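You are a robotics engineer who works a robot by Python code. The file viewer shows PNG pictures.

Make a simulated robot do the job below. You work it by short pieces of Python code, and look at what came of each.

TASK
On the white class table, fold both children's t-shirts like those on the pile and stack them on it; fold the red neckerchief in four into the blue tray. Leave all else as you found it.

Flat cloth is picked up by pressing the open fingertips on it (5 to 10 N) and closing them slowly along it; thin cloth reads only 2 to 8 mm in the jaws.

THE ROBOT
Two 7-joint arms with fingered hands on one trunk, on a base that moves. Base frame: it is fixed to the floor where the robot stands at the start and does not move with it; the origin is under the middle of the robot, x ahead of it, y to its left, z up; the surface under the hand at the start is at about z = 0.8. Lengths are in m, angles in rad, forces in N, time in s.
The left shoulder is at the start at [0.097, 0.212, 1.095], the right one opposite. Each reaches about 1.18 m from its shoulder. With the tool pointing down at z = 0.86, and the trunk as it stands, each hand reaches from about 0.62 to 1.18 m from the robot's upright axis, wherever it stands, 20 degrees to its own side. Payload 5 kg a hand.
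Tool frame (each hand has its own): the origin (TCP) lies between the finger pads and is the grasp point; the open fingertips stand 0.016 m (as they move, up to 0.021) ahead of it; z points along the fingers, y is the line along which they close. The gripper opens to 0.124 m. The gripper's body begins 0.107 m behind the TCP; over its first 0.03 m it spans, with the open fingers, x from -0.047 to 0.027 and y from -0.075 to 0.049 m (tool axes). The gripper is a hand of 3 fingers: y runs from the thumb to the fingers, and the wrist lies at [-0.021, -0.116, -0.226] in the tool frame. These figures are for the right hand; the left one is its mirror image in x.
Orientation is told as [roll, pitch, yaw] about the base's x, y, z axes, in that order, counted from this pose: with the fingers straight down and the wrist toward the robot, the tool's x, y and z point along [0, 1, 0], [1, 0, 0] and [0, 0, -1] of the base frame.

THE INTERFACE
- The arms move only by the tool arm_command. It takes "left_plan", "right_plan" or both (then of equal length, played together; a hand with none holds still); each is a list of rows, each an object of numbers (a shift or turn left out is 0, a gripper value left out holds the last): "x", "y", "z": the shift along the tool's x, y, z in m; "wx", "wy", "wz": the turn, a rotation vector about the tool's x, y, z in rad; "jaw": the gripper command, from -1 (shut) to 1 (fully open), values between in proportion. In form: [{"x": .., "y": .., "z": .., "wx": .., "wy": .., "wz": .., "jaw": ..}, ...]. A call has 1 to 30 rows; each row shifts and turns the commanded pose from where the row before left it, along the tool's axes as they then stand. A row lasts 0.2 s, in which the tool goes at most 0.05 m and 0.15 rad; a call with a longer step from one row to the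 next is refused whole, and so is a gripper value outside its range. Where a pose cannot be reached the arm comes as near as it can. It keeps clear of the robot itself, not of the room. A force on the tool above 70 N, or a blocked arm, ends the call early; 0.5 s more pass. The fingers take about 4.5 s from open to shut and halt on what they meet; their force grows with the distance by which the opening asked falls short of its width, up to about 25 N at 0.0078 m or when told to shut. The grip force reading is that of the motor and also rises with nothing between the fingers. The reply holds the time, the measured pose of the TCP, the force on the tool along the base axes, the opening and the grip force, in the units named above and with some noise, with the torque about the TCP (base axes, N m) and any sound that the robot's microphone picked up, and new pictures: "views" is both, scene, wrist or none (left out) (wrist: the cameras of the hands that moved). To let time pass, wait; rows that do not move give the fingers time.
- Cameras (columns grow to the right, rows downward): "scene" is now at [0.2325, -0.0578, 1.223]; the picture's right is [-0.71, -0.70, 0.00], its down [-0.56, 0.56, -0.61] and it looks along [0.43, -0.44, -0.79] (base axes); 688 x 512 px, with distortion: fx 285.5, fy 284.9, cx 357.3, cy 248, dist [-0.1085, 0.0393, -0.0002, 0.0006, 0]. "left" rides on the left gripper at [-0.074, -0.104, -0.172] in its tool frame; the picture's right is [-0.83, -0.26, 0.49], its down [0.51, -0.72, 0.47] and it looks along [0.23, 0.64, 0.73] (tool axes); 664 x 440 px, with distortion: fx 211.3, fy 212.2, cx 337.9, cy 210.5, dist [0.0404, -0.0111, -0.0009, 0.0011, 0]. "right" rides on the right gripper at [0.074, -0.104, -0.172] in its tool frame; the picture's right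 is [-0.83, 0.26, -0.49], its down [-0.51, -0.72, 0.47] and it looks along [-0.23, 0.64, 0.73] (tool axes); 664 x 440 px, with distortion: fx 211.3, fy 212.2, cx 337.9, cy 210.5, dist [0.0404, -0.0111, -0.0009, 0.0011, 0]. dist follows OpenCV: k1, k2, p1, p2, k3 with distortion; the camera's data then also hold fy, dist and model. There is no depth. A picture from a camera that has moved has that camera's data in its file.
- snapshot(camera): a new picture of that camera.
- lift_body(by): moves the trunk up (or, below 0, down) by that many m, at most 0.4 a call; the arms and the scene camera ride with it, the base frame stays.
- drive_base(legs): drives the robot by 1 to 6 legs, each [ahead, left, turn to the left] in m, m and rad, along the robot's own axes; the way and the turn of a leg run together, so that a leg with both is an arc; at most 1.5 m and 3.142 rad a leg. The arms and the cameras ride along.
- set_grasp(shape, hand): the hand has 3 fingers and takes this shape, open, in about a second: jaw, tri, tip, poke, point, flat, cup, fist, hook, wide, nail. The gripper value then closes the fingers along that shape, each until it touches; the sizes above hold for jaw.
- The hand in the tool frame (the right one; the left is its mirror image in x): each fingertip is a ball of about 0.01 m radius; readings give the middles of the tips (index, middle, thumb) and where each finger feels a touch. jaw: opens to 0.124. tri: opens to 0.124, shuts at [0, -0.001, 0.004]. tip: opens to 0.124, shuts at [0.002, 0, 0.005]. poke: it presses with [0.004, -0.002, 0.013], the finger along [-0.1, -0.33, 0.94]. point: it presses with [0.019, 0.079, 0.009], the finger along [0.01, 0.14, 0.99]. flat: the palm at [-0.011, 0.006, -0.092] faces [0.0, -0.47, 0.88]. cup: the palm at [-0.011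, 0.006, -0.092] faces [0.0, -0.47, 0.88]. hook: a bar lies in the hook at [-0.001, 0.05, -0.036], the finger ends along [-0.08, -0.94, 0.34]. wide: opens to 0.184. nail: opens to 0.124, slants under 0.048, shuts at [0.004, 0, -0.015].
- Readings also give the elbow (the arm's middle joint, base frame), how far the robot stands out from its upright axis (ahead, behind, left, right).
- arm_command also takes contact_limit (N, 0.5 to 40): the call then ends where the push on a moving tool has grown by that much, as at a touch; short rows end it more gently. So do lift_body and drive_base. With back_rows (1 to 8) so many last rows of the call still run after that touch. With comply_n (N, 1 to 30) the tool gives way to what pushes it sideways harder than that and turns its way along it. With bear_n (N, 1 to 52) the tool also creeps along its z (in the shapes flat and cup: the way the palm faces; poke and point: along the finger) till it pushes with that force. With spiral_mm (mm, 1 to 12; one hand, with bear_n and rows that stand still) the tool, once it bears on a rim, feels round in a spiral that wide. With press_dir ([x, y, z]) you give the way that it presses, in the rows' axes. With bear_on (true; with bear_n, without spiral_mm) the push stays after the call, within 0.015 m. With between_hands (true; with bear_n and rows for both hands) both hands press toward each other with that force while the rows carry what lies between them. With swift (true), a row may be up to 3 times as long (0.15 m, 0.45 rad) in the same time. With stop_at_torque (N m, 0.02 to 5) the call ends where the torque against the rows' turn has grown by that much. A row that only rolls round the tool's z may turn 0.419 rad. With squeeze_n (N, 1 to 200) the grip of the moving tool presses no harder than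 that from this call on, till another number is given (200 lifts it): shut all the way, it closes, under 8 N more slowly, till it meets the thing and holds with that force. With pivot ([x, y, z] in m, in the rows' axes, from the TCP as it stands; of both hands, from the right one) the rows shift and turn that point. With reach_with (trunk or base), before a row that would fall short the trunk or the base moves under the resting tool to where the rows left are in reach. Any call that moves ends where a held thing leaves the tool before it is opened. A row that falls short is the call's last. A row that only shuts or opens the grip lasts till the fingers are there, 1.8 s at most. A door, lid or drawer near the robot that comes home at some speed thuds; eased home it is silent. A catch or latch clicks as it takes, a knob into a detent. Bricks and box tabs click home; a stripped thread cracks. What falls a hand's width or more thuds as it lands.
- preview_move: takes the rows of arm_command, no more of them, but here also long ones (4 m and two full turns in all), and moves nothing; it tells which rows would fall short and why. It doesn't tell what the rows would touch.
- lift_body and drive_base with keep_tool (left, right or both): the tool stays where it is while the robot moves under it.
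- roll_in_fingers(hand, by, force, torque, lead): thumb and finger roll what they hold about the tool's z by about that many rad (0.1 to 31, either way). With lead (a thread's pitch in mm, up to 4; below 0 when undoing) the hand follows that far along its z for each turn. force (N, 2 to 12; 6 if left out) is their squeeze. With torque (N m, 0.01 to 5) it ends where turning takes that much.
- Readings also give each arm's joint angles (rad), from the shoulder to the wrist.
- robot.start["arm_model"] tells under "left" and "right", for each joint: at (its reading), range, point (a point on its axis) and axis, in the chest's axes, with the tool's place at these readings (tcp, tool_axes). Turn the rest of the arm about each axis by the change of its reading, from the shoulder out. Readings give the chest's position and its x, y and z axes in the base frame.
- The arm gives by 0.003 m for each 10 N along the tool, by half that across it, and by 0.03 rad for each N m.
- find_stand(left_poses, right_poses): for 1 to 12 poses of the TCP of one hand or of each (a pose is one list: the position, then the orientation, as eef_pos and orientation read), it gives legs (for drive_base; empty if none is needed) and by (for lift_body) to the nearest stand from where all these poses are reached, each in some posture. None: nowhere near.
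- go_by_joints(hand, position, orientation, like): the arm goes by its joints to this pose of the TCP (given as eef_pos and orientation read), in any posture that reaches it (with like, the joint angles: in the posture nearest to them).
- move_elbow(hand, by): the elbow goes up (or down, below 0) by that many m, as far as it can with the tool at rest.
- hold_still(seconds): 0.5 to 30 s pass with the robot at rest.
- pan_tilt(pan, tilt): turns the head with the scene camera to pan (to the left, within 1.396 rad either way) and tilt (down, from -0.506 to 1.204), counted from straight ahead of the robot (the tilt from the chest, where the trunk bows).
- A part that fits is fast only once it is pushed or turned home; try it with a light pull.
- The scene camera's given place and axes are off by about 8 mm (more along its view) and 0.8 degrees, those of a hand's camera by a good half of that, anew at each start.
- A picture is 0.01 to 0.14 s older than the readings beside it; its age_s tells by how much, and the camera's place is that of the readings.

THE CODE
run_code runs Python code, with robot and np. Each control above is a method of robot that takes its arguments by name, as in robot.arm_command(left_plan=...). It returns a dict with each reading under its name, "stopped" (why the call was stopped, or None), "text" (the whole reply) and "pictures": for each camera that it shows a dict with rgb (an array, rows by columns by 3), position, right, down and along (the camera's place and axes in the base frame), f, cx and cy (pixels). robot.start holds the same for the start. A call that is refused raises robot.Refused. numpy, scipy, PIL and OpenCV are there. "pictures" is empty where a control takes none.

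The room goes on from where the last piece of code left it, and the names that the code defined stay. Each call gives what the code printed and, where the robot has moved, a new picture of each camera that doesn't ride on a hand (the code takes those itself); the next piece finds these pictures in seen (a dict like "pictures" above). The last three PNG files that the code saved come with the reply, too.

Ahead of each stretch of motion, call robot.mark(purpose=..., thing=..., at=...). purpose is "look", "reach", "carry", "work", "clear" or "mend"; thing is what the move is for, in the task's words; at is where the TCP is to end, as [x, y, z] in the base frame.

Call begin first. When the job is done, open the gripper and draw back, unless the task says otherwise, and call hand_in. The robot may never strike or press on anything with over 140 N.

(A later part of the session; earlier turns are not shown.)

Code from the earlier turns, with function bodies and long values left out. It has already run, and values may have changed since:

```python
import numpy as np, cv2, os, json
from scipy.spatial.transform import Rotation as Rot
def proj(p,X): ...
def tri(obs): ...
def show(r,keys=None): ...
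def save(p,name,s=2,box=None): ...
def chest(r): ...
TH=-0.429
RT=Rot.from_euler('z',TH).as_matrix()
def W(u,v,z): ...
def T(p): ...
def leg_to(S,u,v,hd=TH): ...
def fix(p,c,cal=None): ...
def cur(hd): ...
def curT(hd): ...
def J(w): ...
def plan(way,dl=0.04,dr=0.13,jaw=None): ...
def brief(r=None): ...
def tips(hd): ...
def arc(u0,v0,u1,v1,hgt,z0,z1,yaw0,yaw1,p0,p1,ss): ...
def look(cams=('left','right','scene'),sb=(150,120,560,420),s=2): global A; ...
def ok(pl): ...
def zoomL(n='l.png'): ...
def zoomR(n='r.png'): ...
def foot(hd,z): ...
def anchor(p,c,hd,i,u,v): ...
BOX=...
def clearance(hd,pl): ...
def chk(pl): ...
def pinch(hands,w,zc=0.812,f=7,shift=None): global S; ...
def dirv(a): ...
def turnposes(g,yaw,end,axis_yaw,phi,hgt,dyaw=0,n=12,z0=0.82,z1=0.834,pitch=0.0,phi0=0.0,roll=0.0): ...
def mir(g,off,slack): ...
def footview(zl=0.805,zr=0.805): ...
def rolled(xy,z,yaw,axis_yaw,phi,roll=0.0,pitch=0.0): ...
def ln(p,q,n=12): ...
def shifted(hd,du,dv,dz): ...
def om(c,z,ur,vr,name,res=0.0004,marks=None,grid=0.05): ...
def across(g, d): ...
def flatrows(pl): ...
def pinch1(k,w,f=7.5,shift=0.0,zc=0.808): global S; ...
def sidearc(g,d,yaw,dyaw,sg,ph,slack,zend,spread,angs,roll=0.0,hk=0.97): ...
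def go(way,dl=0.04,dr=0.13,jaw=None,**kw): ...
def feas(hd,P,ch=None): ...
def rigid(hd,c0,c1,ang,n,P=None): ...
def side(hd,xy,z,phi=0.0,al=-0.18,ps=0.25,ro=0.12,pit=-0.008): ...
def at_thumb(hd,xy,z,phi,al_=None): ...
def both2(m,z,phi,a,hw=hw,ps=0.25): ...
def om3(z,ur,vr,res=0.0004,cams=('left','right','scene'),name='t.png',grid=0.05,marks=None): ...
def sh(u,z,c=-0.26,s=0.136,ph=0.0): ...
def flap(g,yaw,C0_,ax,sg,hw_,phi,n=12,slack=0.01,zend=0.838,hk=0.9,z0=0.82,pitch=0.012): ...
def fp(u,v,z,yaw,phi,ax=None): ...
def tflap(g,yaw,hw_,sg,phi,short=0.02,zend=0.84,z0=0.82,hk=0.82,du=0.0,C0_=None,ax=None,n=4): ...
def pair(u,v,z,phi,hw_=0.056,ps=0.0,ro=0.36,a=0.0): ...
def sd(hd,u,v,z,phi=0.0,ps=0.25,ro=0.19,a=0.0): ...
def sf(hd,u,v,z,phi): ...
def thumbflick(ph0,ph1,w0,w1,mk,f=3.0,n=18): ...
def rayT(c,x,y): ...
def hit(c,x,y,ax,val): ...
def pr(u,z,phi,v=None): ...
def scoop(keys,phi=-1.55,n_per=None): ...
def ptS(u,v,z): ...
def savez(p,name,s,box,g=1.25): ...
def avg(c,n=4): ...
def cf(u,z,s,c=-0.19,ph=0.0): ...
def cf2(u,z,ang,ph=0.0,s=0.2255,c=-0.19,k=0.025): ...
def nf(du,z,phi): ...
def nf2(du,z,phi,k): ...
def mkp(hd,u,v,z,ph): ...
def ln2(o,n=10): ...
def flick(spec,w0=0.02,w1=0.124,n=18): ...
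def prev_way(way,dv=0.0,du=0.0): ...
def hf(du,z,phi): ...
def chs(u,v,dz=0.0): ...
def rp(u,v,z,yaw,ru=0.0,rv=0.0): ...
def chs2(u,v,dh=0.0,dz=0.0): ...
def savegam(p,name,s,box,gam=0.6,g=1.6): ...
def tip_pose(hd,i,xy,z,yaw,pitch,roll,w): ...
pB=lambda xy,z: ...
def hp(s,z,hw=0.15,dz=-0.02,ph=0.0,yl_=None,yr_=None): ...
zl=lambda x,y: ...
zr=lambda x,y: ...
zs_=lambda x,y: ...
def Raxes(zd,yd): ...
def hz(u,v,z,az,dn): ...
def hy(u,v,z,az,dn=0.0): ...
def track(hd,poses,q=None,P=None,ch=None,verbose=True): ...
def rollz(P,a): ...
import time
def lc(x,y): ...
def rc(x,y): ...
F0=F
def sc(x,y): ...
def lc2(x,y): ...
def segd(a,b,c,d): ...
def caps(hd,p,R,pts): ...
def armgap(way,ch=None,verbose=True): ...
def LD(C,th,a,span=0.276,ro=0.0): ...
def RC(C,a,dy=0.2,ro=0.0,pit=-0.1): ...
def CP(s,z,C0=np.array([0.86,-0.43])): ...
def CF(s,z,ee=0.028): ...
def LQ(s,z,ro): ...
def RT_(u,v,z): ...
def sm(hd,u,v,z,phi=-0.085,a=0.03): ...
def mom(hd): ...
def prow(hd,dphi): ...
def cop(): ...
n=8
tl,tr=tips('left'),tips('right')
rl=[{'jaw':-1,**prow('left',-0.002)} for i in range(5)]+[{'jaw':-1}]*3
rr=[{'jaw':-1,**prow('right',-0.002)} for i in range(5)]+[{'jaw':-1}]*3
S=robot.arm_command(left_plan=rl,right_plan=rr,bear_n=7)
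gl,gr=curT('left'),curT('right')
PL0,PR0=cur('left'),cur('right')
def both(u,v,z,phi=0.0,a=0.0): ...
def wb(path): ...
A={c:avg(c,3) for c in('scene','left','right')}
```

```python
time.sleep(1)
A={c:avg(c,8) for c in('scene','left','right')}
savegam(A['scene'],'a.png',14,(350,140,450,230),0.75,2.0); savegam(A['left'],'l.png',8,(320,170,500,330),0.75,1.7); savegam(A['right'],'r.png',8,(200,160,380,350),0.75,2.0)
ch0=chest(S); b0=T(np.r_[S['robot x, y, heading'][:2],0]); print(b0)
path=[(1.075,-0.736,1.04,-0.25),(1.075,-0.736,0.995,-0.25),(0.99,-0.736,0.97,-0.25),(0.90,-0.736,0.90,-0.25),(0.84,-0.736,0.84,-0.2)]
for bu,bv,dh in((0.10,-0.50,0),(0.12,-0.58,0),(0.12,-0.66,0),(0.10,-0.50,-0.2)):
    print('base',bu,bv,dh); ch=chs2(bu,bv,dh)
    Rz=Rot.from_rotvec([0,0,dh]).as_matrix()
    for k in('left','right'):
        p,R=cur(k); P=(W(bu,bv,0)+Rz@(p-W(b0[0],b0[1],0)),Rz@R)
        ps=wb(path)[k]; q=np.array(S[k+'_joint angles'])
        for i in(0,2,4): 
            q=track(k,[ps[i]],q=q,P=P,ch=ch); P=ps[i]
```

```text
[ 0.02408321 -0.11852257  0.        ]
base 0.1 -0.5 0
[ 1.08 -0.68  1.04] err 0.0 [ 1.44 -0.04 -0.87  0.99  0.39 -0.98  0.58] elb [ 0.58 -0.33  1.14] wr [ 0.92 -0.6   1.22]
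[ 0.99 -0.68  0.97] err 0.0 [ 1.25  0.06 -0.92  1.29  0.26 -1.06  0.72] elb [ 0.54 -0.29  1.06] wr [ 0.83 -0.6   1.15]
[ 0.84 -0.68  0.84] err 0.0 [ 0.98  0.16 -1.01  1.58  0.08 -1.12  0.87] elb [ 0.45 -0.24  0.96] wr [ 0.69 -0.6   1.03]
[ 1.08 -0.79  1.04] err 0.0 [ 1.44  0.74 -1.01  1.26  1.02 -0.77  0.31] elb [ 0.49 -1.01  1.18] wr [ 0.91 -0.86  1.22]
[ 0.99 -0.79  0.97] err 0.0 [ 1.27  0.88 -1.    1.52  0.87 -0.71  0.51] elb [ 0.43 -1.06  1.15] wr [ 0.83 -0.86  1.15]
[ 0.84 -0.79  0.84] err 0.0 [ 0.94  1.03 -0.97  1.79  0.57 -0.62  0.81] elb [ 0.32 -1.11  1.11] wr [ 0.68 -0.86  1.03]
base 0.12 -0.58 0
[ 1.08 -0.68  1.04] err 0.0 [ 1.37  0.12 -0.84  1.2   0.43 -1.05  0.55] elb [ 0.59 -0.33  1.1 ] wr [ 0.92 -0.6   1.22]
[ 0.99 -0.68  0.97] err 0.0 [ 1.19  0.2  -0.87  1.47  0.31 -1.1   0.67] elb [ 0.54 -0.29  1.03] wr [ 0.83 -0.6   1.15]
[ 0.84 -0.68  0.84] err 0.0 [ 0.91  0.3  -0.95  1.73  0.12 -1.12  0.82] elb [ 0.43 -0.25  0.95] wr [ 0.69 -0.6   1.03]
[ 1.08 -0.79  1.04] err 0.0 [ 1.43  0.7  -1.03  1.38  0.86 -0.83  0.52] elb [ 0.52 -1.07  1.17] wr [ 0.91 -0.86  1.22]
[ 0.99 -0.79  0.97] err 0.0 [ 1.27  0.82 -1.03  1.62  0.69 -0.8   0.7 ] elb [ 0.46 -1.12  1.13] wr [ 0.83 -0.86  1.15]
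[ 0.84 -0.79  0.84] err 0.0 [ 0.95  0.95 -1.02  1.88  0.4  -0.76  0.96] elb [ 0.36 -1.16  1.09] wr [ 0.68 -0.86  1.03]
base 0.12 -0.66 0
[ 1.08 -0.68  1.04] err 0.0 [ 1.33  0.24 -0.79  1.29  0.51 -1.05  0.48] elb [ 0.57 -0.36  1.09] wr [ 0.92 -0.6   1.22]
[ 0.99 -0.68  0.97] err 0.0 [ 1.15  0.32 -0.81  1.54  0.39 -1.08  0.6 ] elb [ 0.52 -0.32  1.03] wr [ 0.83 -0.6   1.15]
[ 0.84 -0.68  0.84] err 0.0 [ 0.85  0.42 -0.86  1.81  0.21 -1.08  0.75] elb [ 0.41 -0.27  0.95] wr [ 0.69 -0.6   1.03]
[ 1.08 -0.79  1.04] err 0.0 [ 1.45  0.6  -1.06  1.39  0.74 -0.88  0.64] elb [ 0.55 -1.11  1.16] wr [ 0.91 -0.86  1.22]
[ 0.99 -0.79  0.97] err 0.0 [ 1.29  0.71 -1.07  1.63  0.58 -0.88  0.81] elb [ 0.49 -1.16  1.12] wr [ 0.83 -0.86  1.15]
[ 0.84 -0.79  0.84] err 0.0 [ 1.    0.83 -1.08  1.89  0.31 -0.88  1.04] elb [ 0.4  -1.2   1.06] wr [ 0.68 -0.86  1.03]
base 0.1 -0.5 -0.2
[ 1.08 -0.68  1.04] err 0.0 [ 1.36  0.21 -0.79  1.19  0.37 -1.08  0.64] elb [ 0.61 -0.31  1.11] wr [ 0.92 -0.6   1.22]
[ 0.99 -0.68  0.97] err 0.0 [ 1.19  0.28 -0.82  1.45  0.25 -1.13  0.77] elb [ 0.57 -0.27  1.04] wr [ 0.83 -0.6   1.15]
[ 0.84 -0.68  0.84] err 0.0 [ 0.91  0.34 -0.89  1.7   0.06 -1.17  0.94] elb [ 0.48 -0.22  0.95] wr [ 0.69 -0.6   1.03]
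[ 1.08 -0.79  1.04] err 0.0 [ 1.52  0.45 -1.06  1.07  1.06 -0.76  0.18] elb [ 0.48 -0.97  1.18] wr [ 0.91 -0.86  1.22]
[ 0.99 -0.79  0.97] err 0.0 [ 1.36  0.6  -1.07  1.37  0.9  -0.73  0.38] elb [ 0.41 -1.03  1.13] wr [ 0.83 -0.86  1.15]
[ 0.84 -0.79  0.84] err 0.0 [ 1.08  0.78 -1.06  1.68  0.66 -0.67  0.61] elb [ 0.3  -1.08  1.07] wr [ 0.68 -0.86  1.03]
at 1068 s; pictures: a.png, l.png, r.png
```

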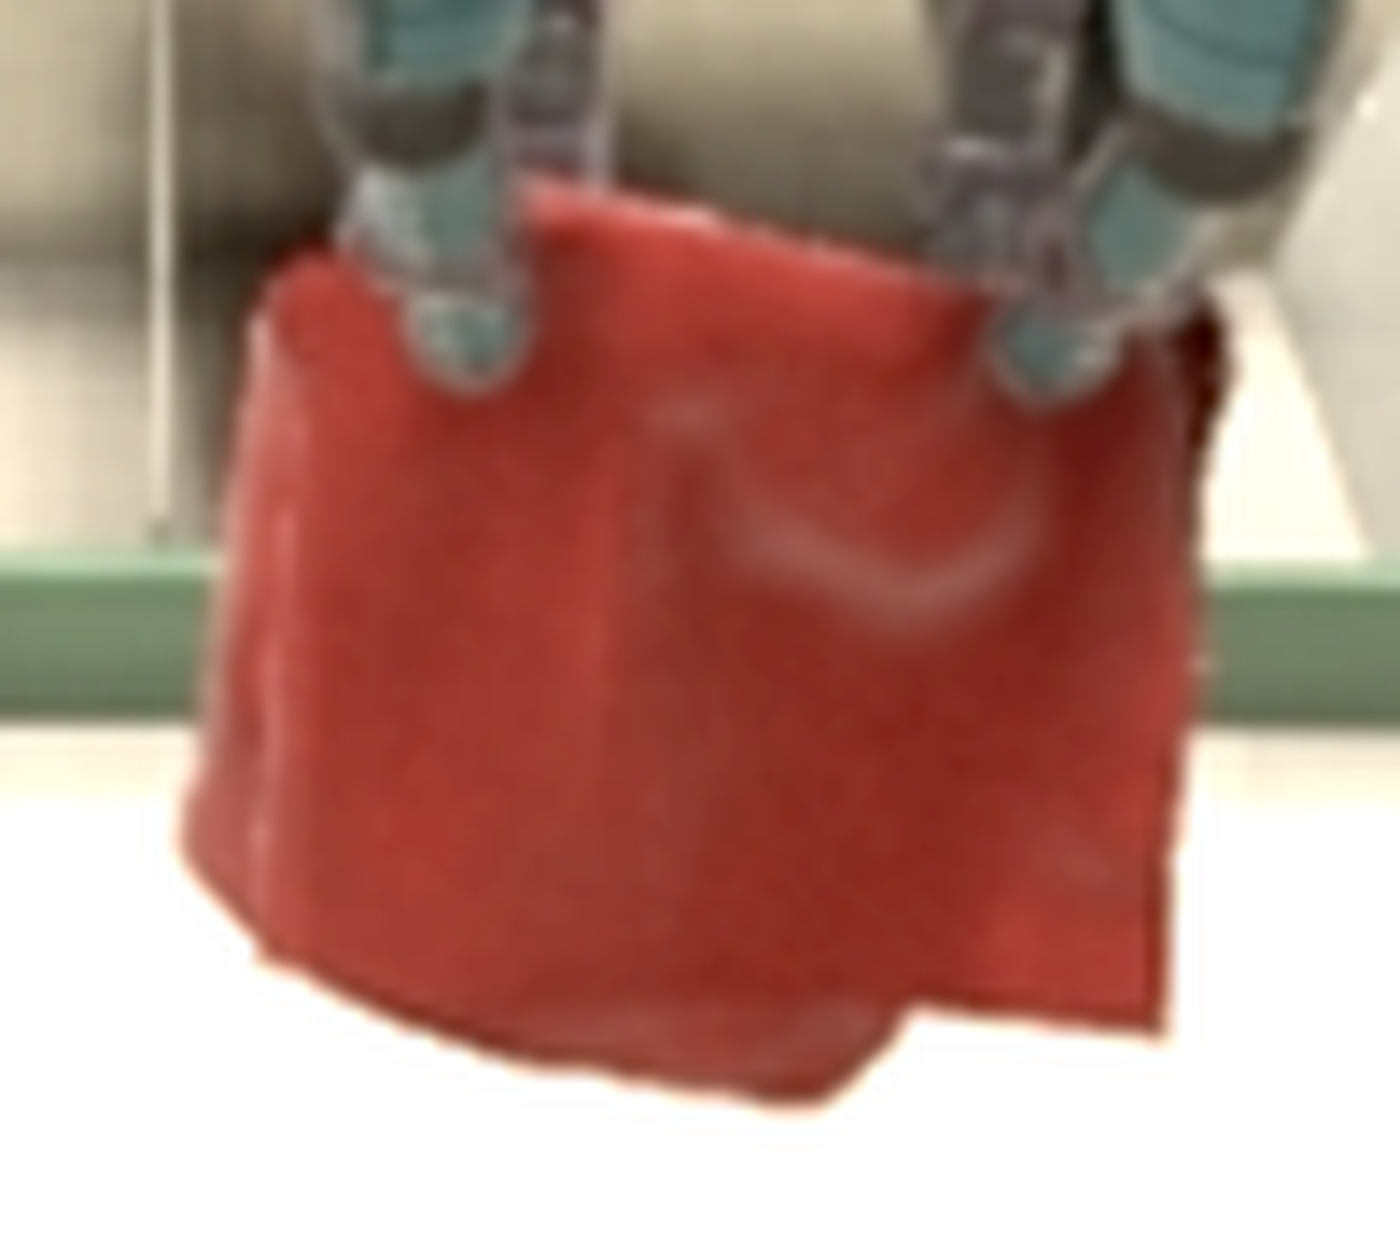

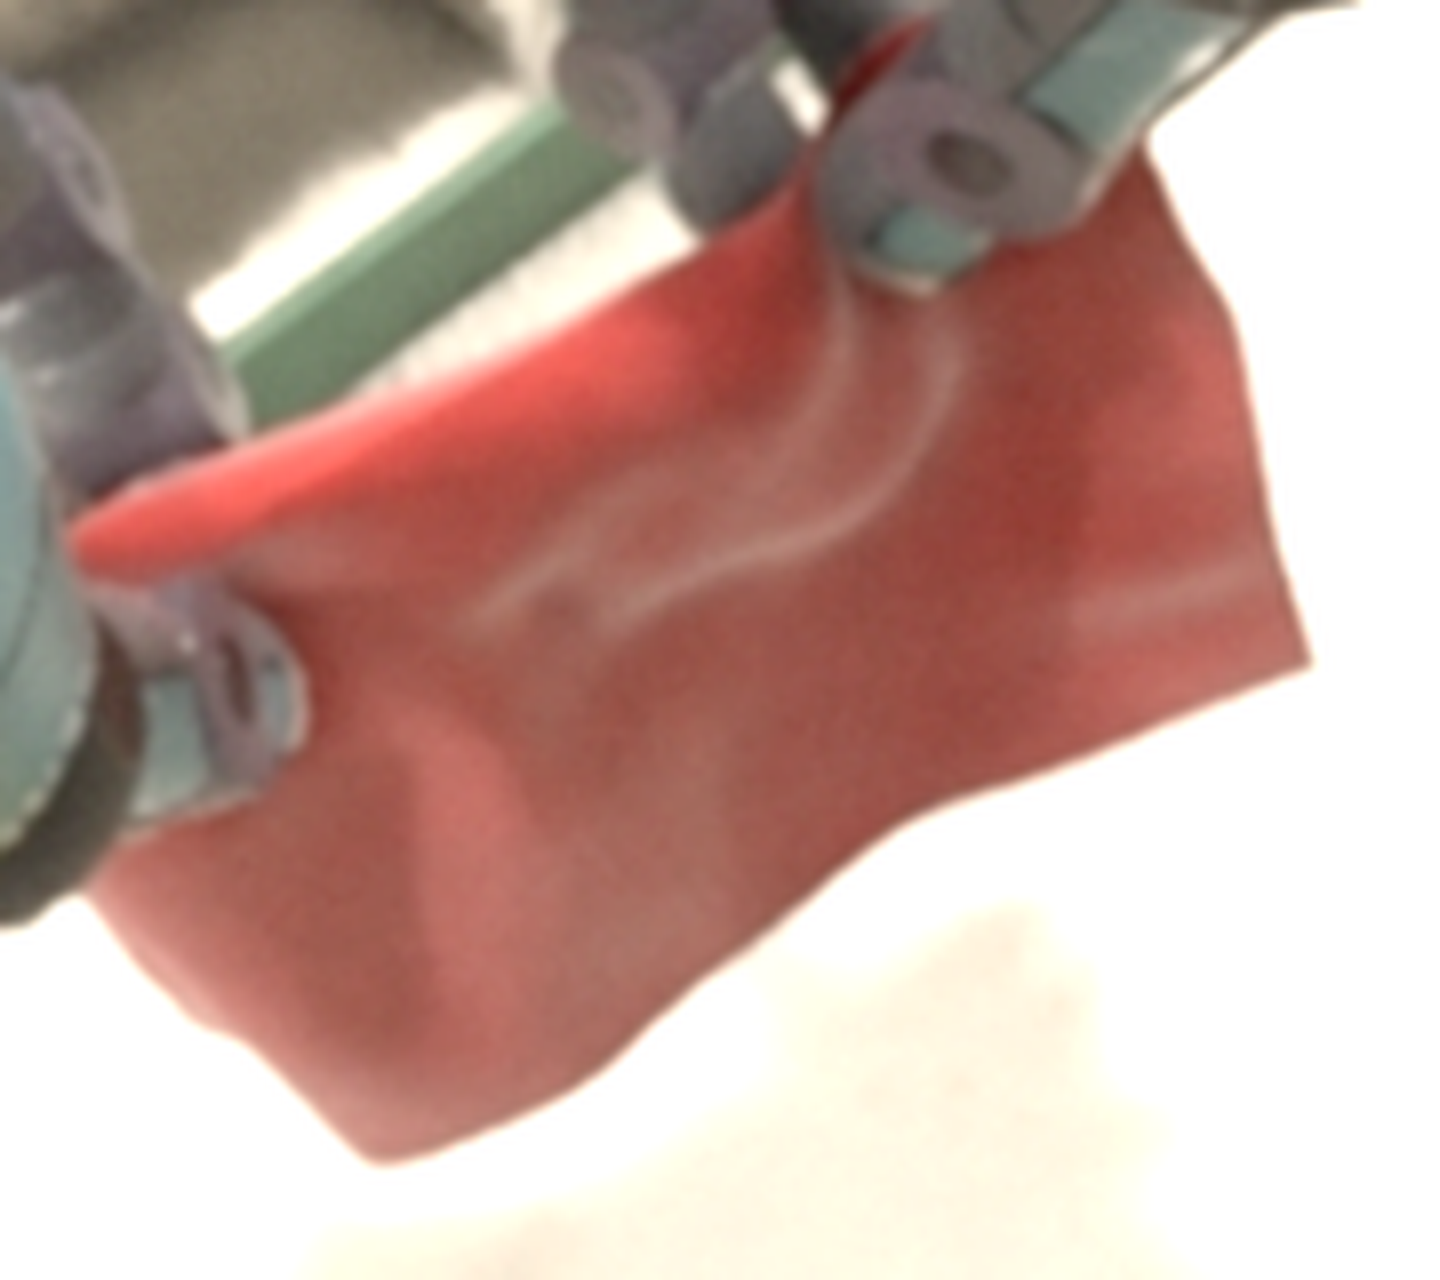

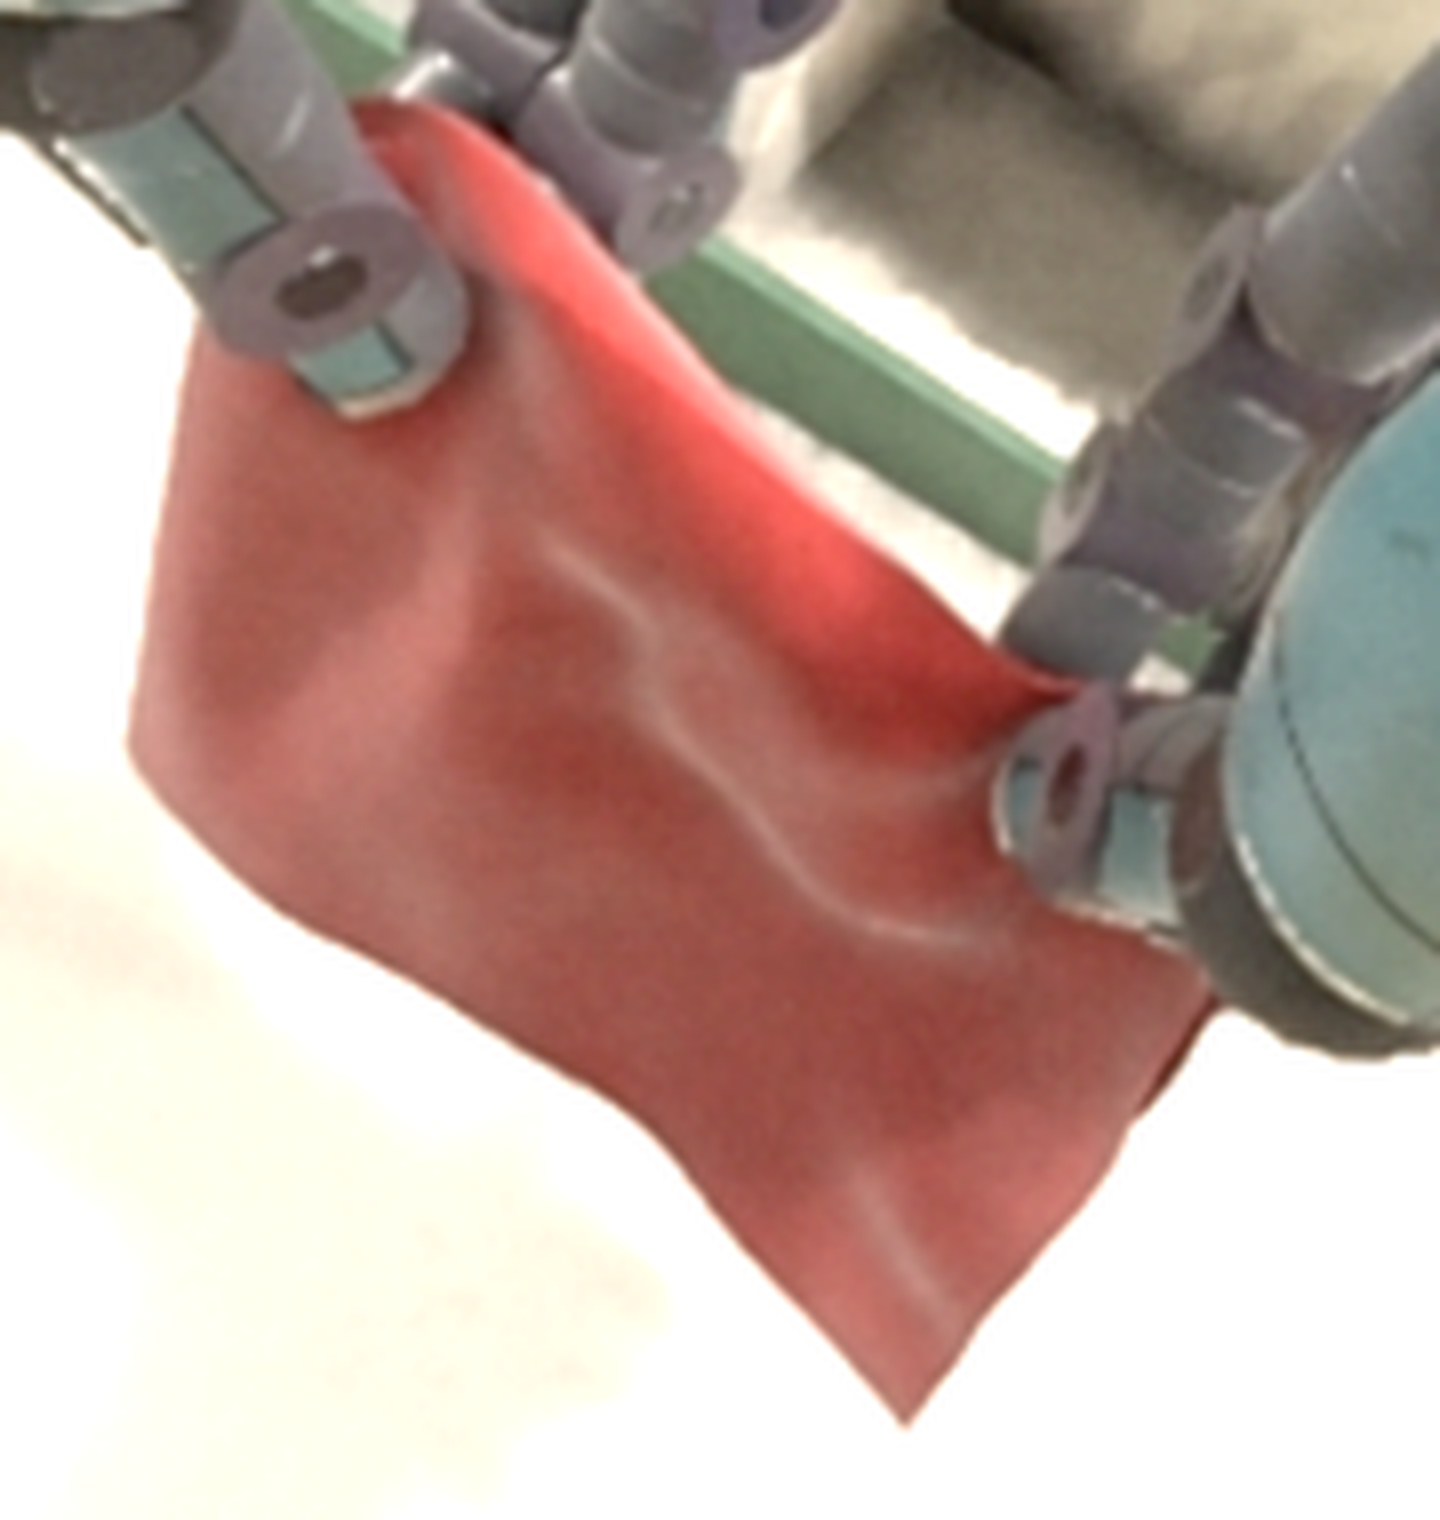

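```python
F={c:fix(A[c],c) for c in A}
pts=[]
for nm,l_,r_ in(('LB',(367.5,315),(216.5,255)),('kink',(433,272.8),(280.6,300.6)),('RB',(484,252.9),(313,338.5))):
    X,e=tri([(F['left'],l_[0]-0.5,l_[1]-0.5),(F['right'],r_[0]-0.5,r_[1]-0.5)]); pts.append(X); print(nm,T(X).round(3),e,((proj(F['scene'],X)[0]-[350,140]+0.5)*14).round())
for k in('left','right'):
    print(k,tips(k)[2],((proj(F['scene'],W(*tips(k)[2]))[0]-[350,140]+0.5)*14).round())
for u in(0.80,0.82,0.84,0.86):
    print(u,hit(F['scene'],350+820/14,140+(1105+20)/14,0,u),hit(F['scene'],350+180/14,140+(850+20)/14,0,u))
```

```text
LB [ 0.809 -0.134  0.914] [0.0001, 0.0001] [272. 994.]
kink [ 0.808 -0.249  0.899] [0.0002, 0.0002] [ 829. 1063.]
RB [ 0.784 -0.315  0.918] [0.0002, 0.0002] [1180. 1079.]
left [ 0.811  -0.1672  1.0712] [486. 327.]
right [ 0.8142 -0.2714  1.0751] [1077.  310.]
0.8 [ 0.8   -0.25   0.886] [ 0.8   -0.116  0.953]
0.82 [ 0.82  -0.254  0.867] [ 0.82  -0.116  0.936]
0.84 [ 0.84  -0.258  0.848] [ 0.84  -0.116  0.919]
0.86 [ 0.86  -0.263  0.829] [ 0.86  -0.116  0.902]
at 1068 s; pictures: none, as the robot has not moved
```

```python
savez(F0['left'],'l.png',10,(270,20,370,130),1.2)
print([hit(F0['right'],x/2,y/2,2,0.935) for x,y in((950,645),(885,522),(975,630))])
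# plan view of the bench top from the stored right-hand picture
save(A['scene'],'a.png',2)
```

```text
[array([ 0.642, -1.102,  0.935]), array([ 0.887, -1.109,  0.935]), array([ 0.642, -1.217,  0.935])]
at 1068 s; pictures: l.png, a.png
```

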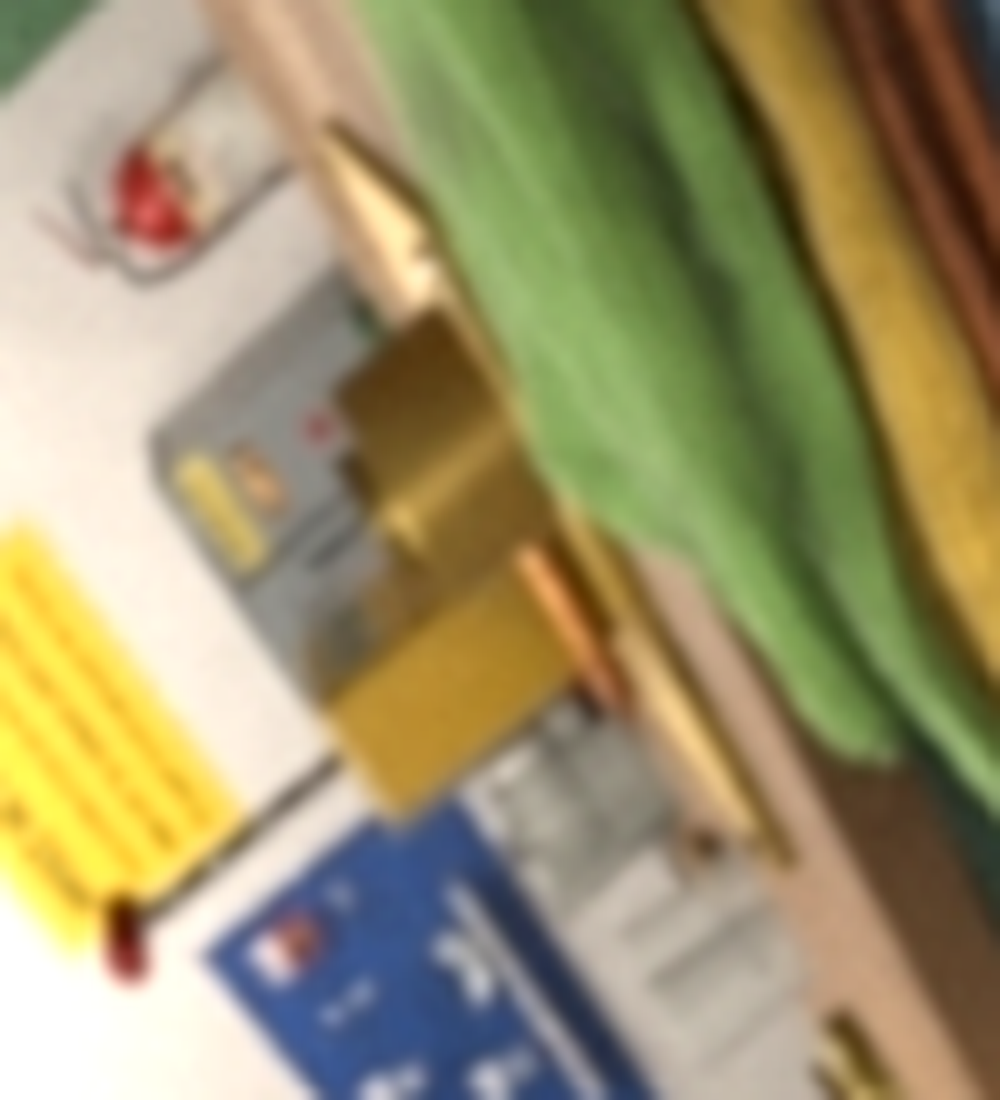

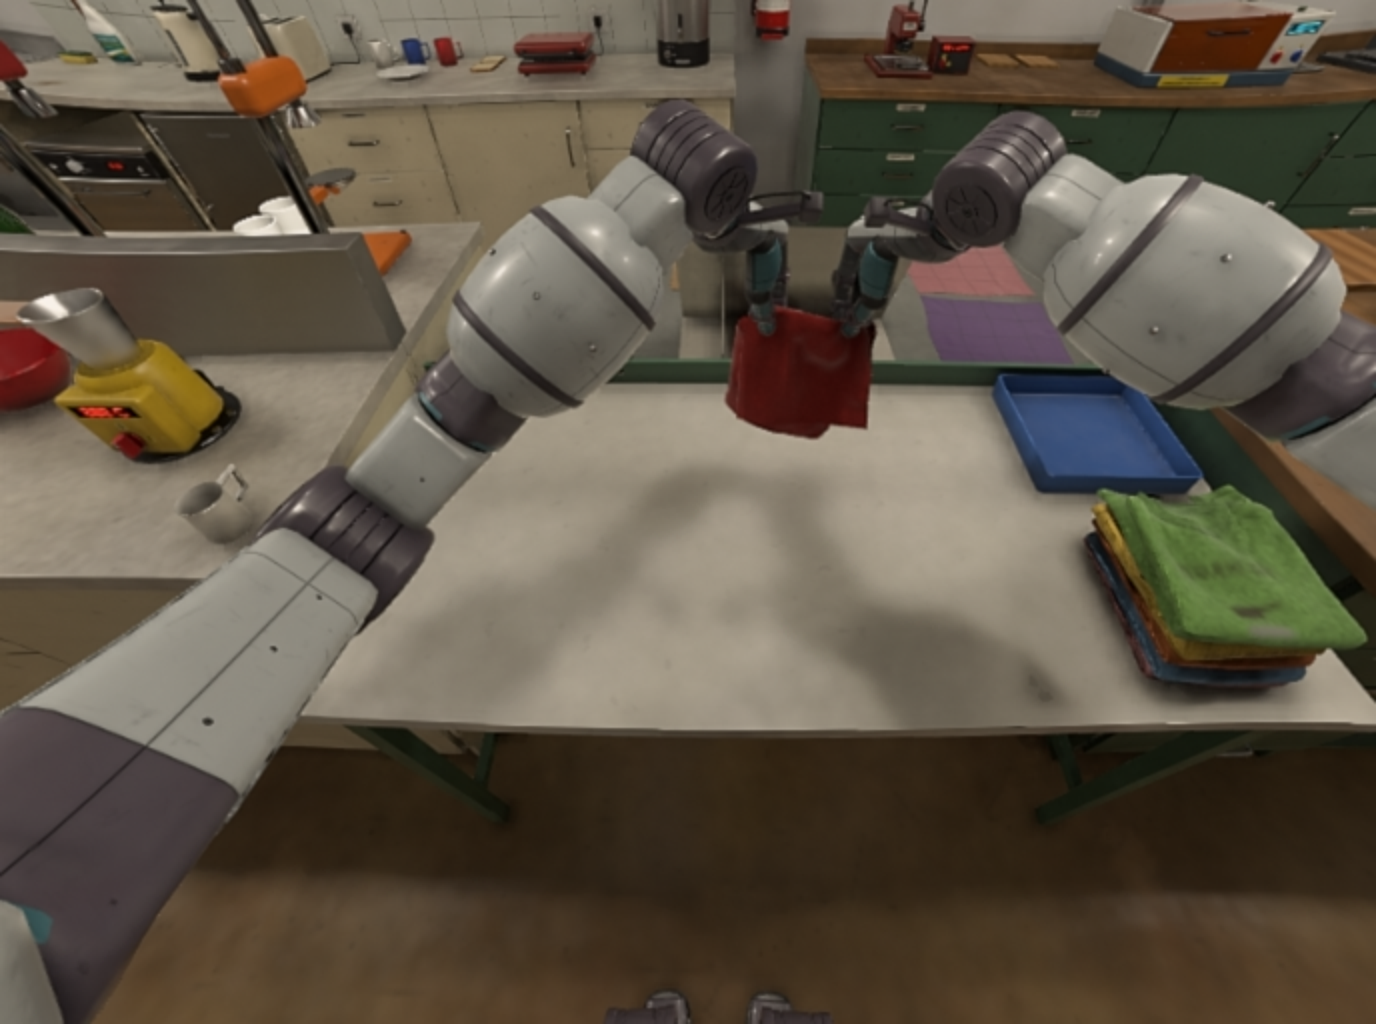

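```python
BOX.append(((0.64,0.9),(-1.3,-1.10),1.22,'jig'))
robot.mark(purpose='carry',thing='red neckerchief',at=list(map(float,W(0.83,-0.79,0.835))))
go(wb([(0.87,-0.28,1.10,-0.08,0.0)]),dl=0.02)
lg=leg_to(S,0.09,-0.49); print(lg)
S=robot.drive_base(legs=[lg]); brief(); print(T(np.r_[S['robot x, y, heading'][:2],0]),S['robot x, y, heading'][2]-TH)
A={c:avg(c,4) for c in('scene','left','right')}
save(A['left'],'l.png',2); save(A['right'],'r.png',2); save(A['scene'],'a.png',2)
```

```text
reach True {'left': (0.206, 'elbow', 'table', 0), 'right': (0.192, 'elbow', 'pile', 0)}
t 1070.0 stopped None
  left [ 0.8698 -0.2275  1.0986 -0.241  -0.099  -0.129 ] F [0.3, -1.2, -0.7] w 0.0042 g 25.1 elb [0.49 0.15 1.11]
  right [ 0.8698 -0.3344  1.102   0.174  -0.126   0.128 ] F [1.2, 1.2, 0.2] w 0.0053 g 25.0 elb [ 0.39 -0.66  1.2 ]
[0.06424469813733444, -0.3717715503217874, -0.009000000000000008]
t 1074.2 stopped None
  left [ 0.933  -0.609   1.0988 -0.255  -0.101  -0.129 ] F [0.1, -0.8, -0.6] w 0.0042 g 24.6 elb [ 0.56 -0.22  1.11]
  right [ 0.9317 -0.7156  1.1024  0.16   -0.126   0.127 ] F [1.1, 0.8, 1.1] w 0.0053 g 25.3 elb [ 0.45 -1.04  1.2 ]
[ 0.08392334 -0.48999324  0.        ] -0.0040000000000000036
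at 1075 s; pictures: scene, l.png, r.png, a.png
```

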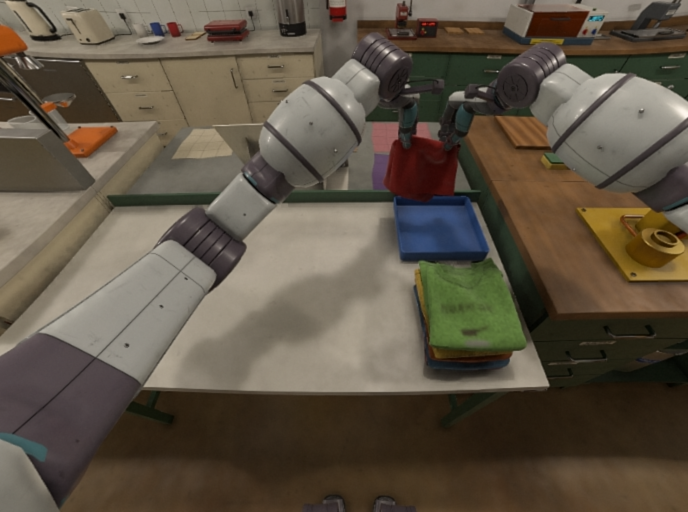

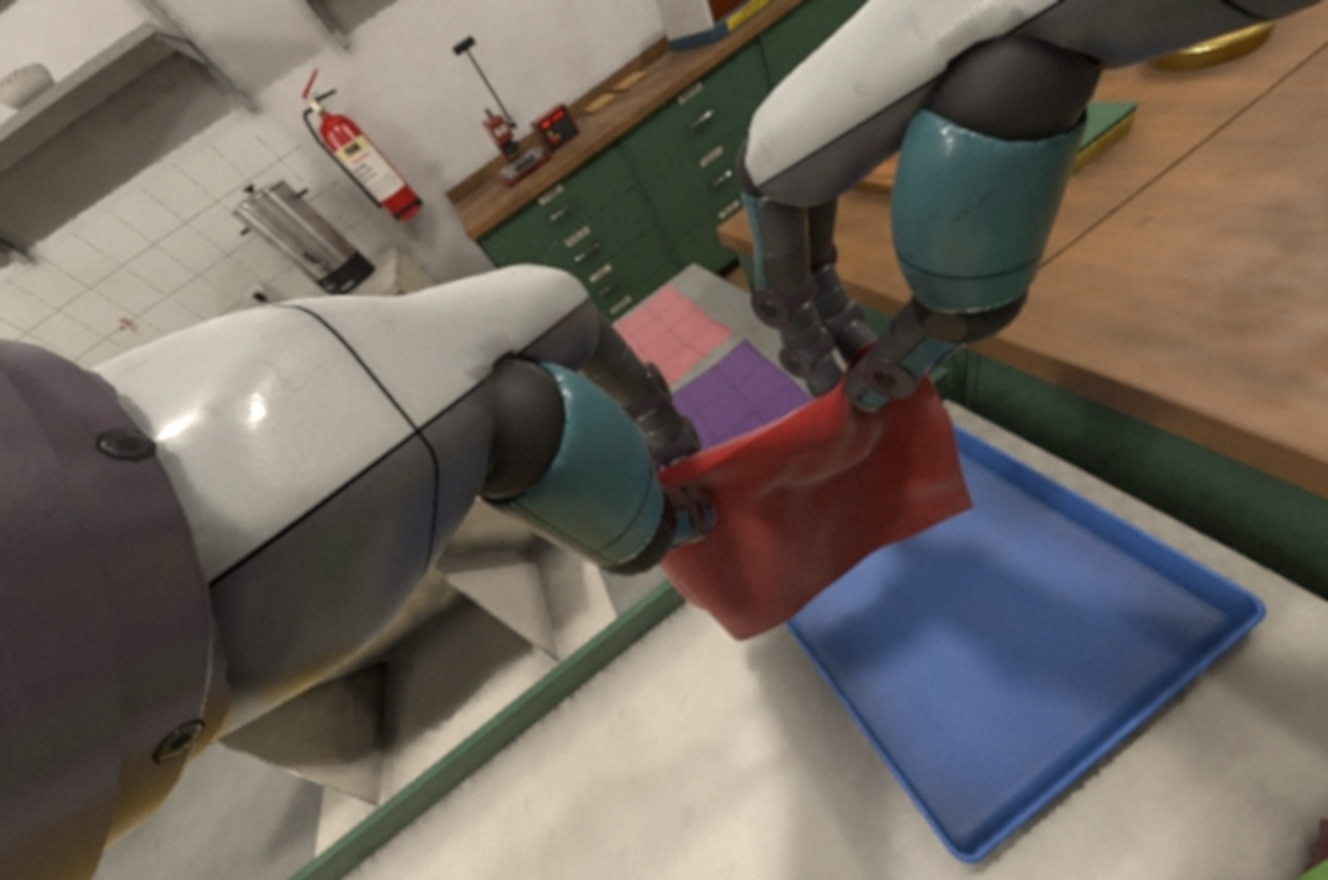

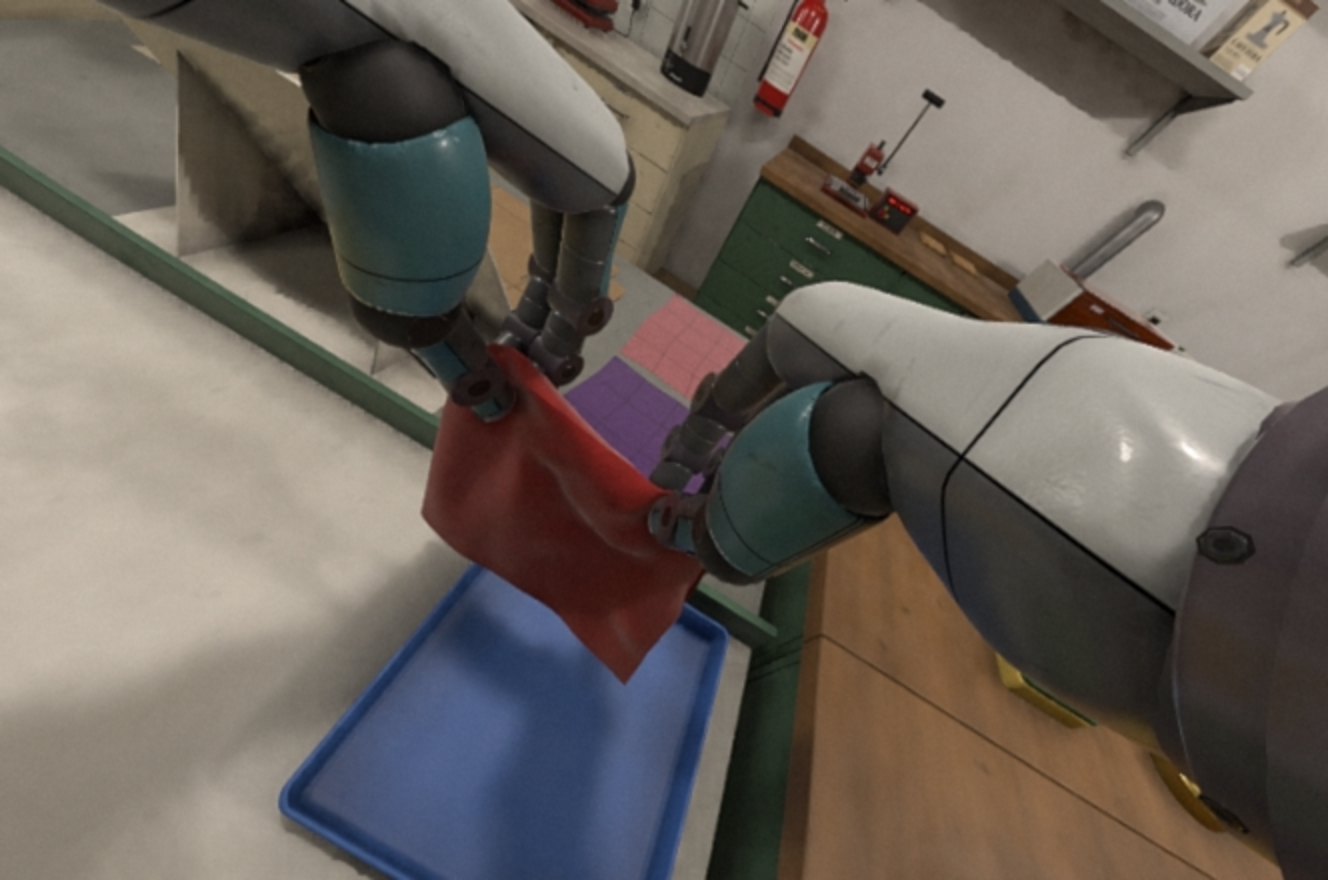

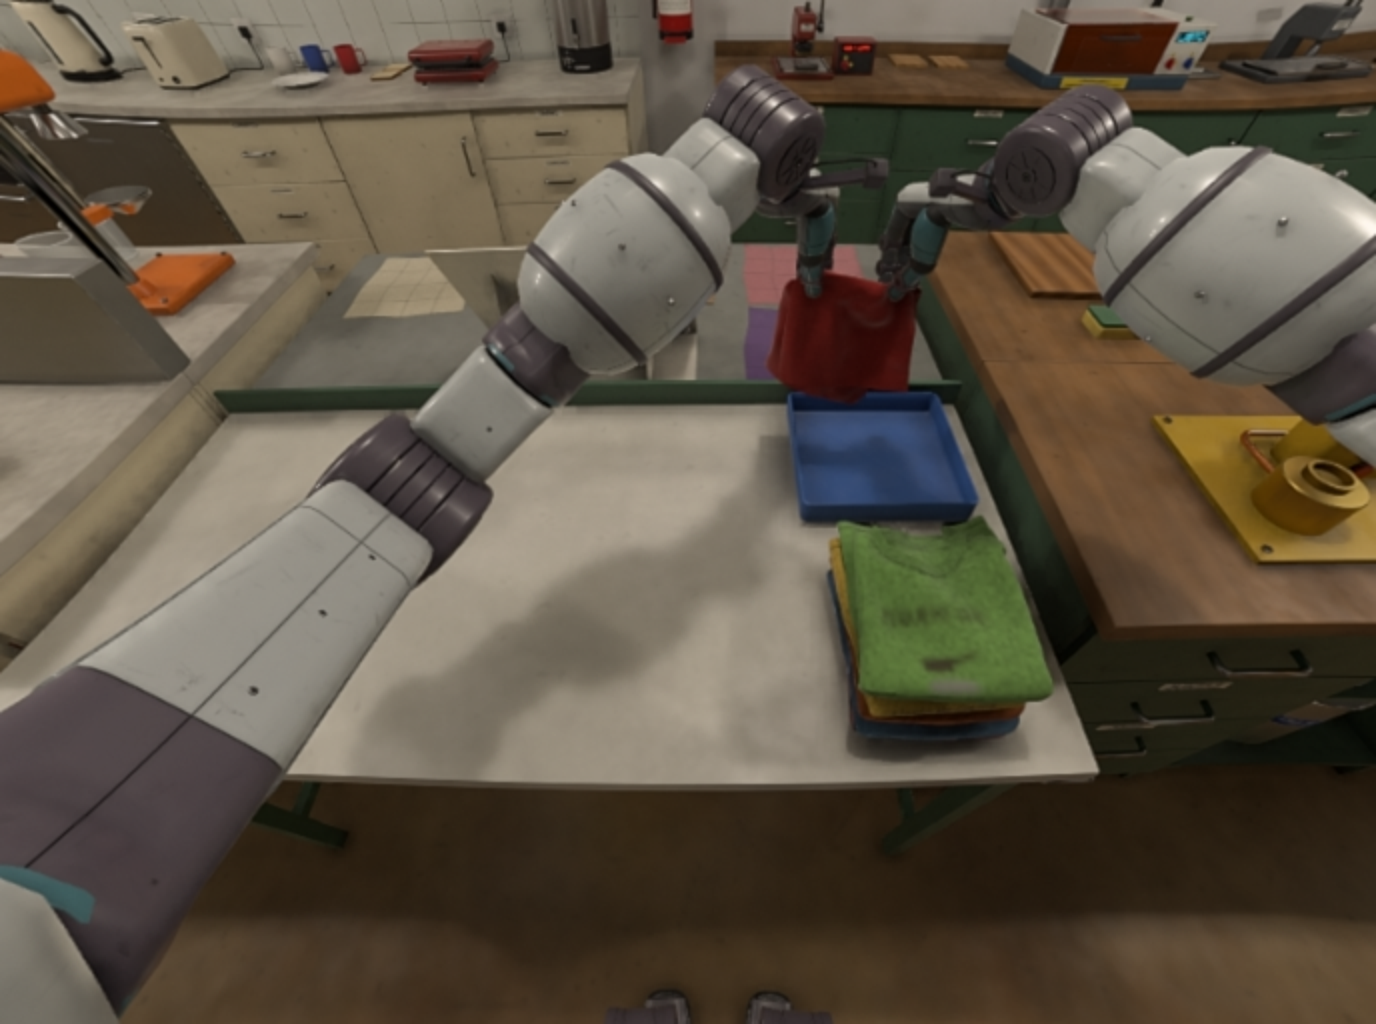

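```python
F={c:fix(A[c],c) for c in A}
for nm,o in(('nearL',[('left',970,858),('right',283,803),('scene',800,503)]),('nearR',[('left',1262,608),('scene',976,501)]),('farR',[('right',724,634),('scene',937,394)]),('railR',[('right',776,630),('scene',961,383)])):
    X,e=tri([(F[c],x/2-0.25,y/2-0.25) for c,x,y in o]); print(nm,T(X).round(3),e)
om3(0.848,(0.70,1.12),(-0.92,-0.56),0.0006,cams=('scene','left','right'))
```

```text
nearL [ 0.782 -0.611  0.84 ] [0.0052, 0.0031, 0.008]
nearR [ 0.786 -0.86   0.844] [0.0004, 0.0004]
farR [ 1.018 -0.857  0.852] [0.0008, 0.0008]
railR [ 1.059 -0.914  0.845] [0.0011, 0.0011]
at 1075 s; pictures: t.png
```

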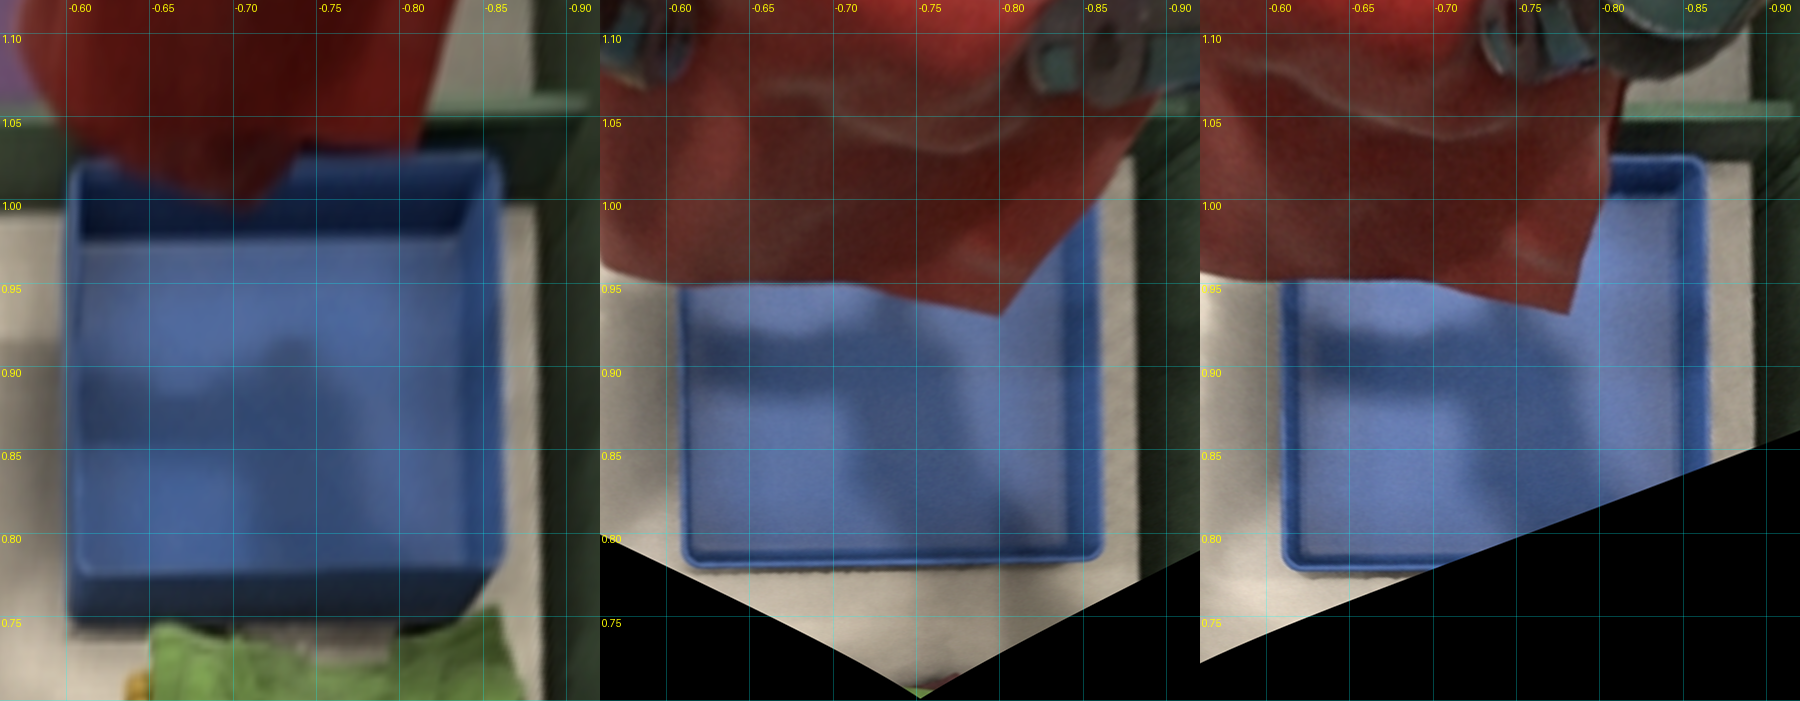

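```python
VT=-0.735
path=[(1.04,-0.725,1.10,-0.2,0.01),(1.09,VT,1.075,-0.25,0.01),(1.085,VT,1.02,-0.25,0.01),(1.04,VT,0.995,-0.25,0.01),(0.985,VT,0.968,-0.25,0.01),(0.935,VT,0.928,-0.25,0.01),(0.885,VT,0.885,-0.2,0.01)]
way=wb(path); armgap(way); print(prev_way(way)); pl=plan(way,dl=0.018); print(chk(pl))
```

```text
0 (0.011, 'cam', 'cam') {'left': 0, 'right': 0} L [ 1.5  0.  -0.9  1.1  0.4 -1.1  0.6] R [ 1.5  0.8 -1.   1.3  1.1 -0.9  0.3]
1 (0.011, 'cam', 'cam') {'left': 0, 'right': 0} L [ 1.5 -0.1 -0.9  0.9  0.4 -1.   0.6] R [ 1.5  0.7 -1.   1.1  1.1 -0.8  0.2]
2 (0.011, 'cam', 'cam') {'left': 0, 'right': 0} L [ 1.5 -0.1 -0.9  0.9  0.4 -0.9  0.6] R [ 1.4  0.7 -1.   1.1  1.1 -0.7  0.2]
3 (0.011, 'cam', 'cam') {'left': 0, 'right': 0} L [ 1.4 -0.  -0.9  1.1  0.3 -1.   0.7] R [ 1.4  0.8 -1.   1.3  1.  -0.7  0.3]
4 (0.011, 'cam', 'cam') {'left': 0, 'right': 0} L [ 1.3  0.1 -0.9  1.3  0.3 -1.1  0.7] R [ 1.3  0.8 -1.   1.5  0.9 -0.7  0.4]
5 (0.011, 'cam', 'cam') {'left': 0, 'right': 0} L [ 1.2  0.1 -1.   1.4  0.2 -1.1  0.8] R [ 1.2  0.9 -1.   1.6  0.8 -0.7  0.5]
6 (0.011, 'cam', 'cam') {'left': 0, 'right': 0} L [ 1.1  0.1 -1.   1.5  0.2 -1.1  0.8] R [ 1.1  1.  -1.   1.7  0.8 -0.7  0.6]
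every row is in reach
reach True {'left': (0.082, 'wrist', 'pile', 29), 'right': (0.074, 'fore', 'jig', 25)}
True
at 1075 s; pictures: scene
```

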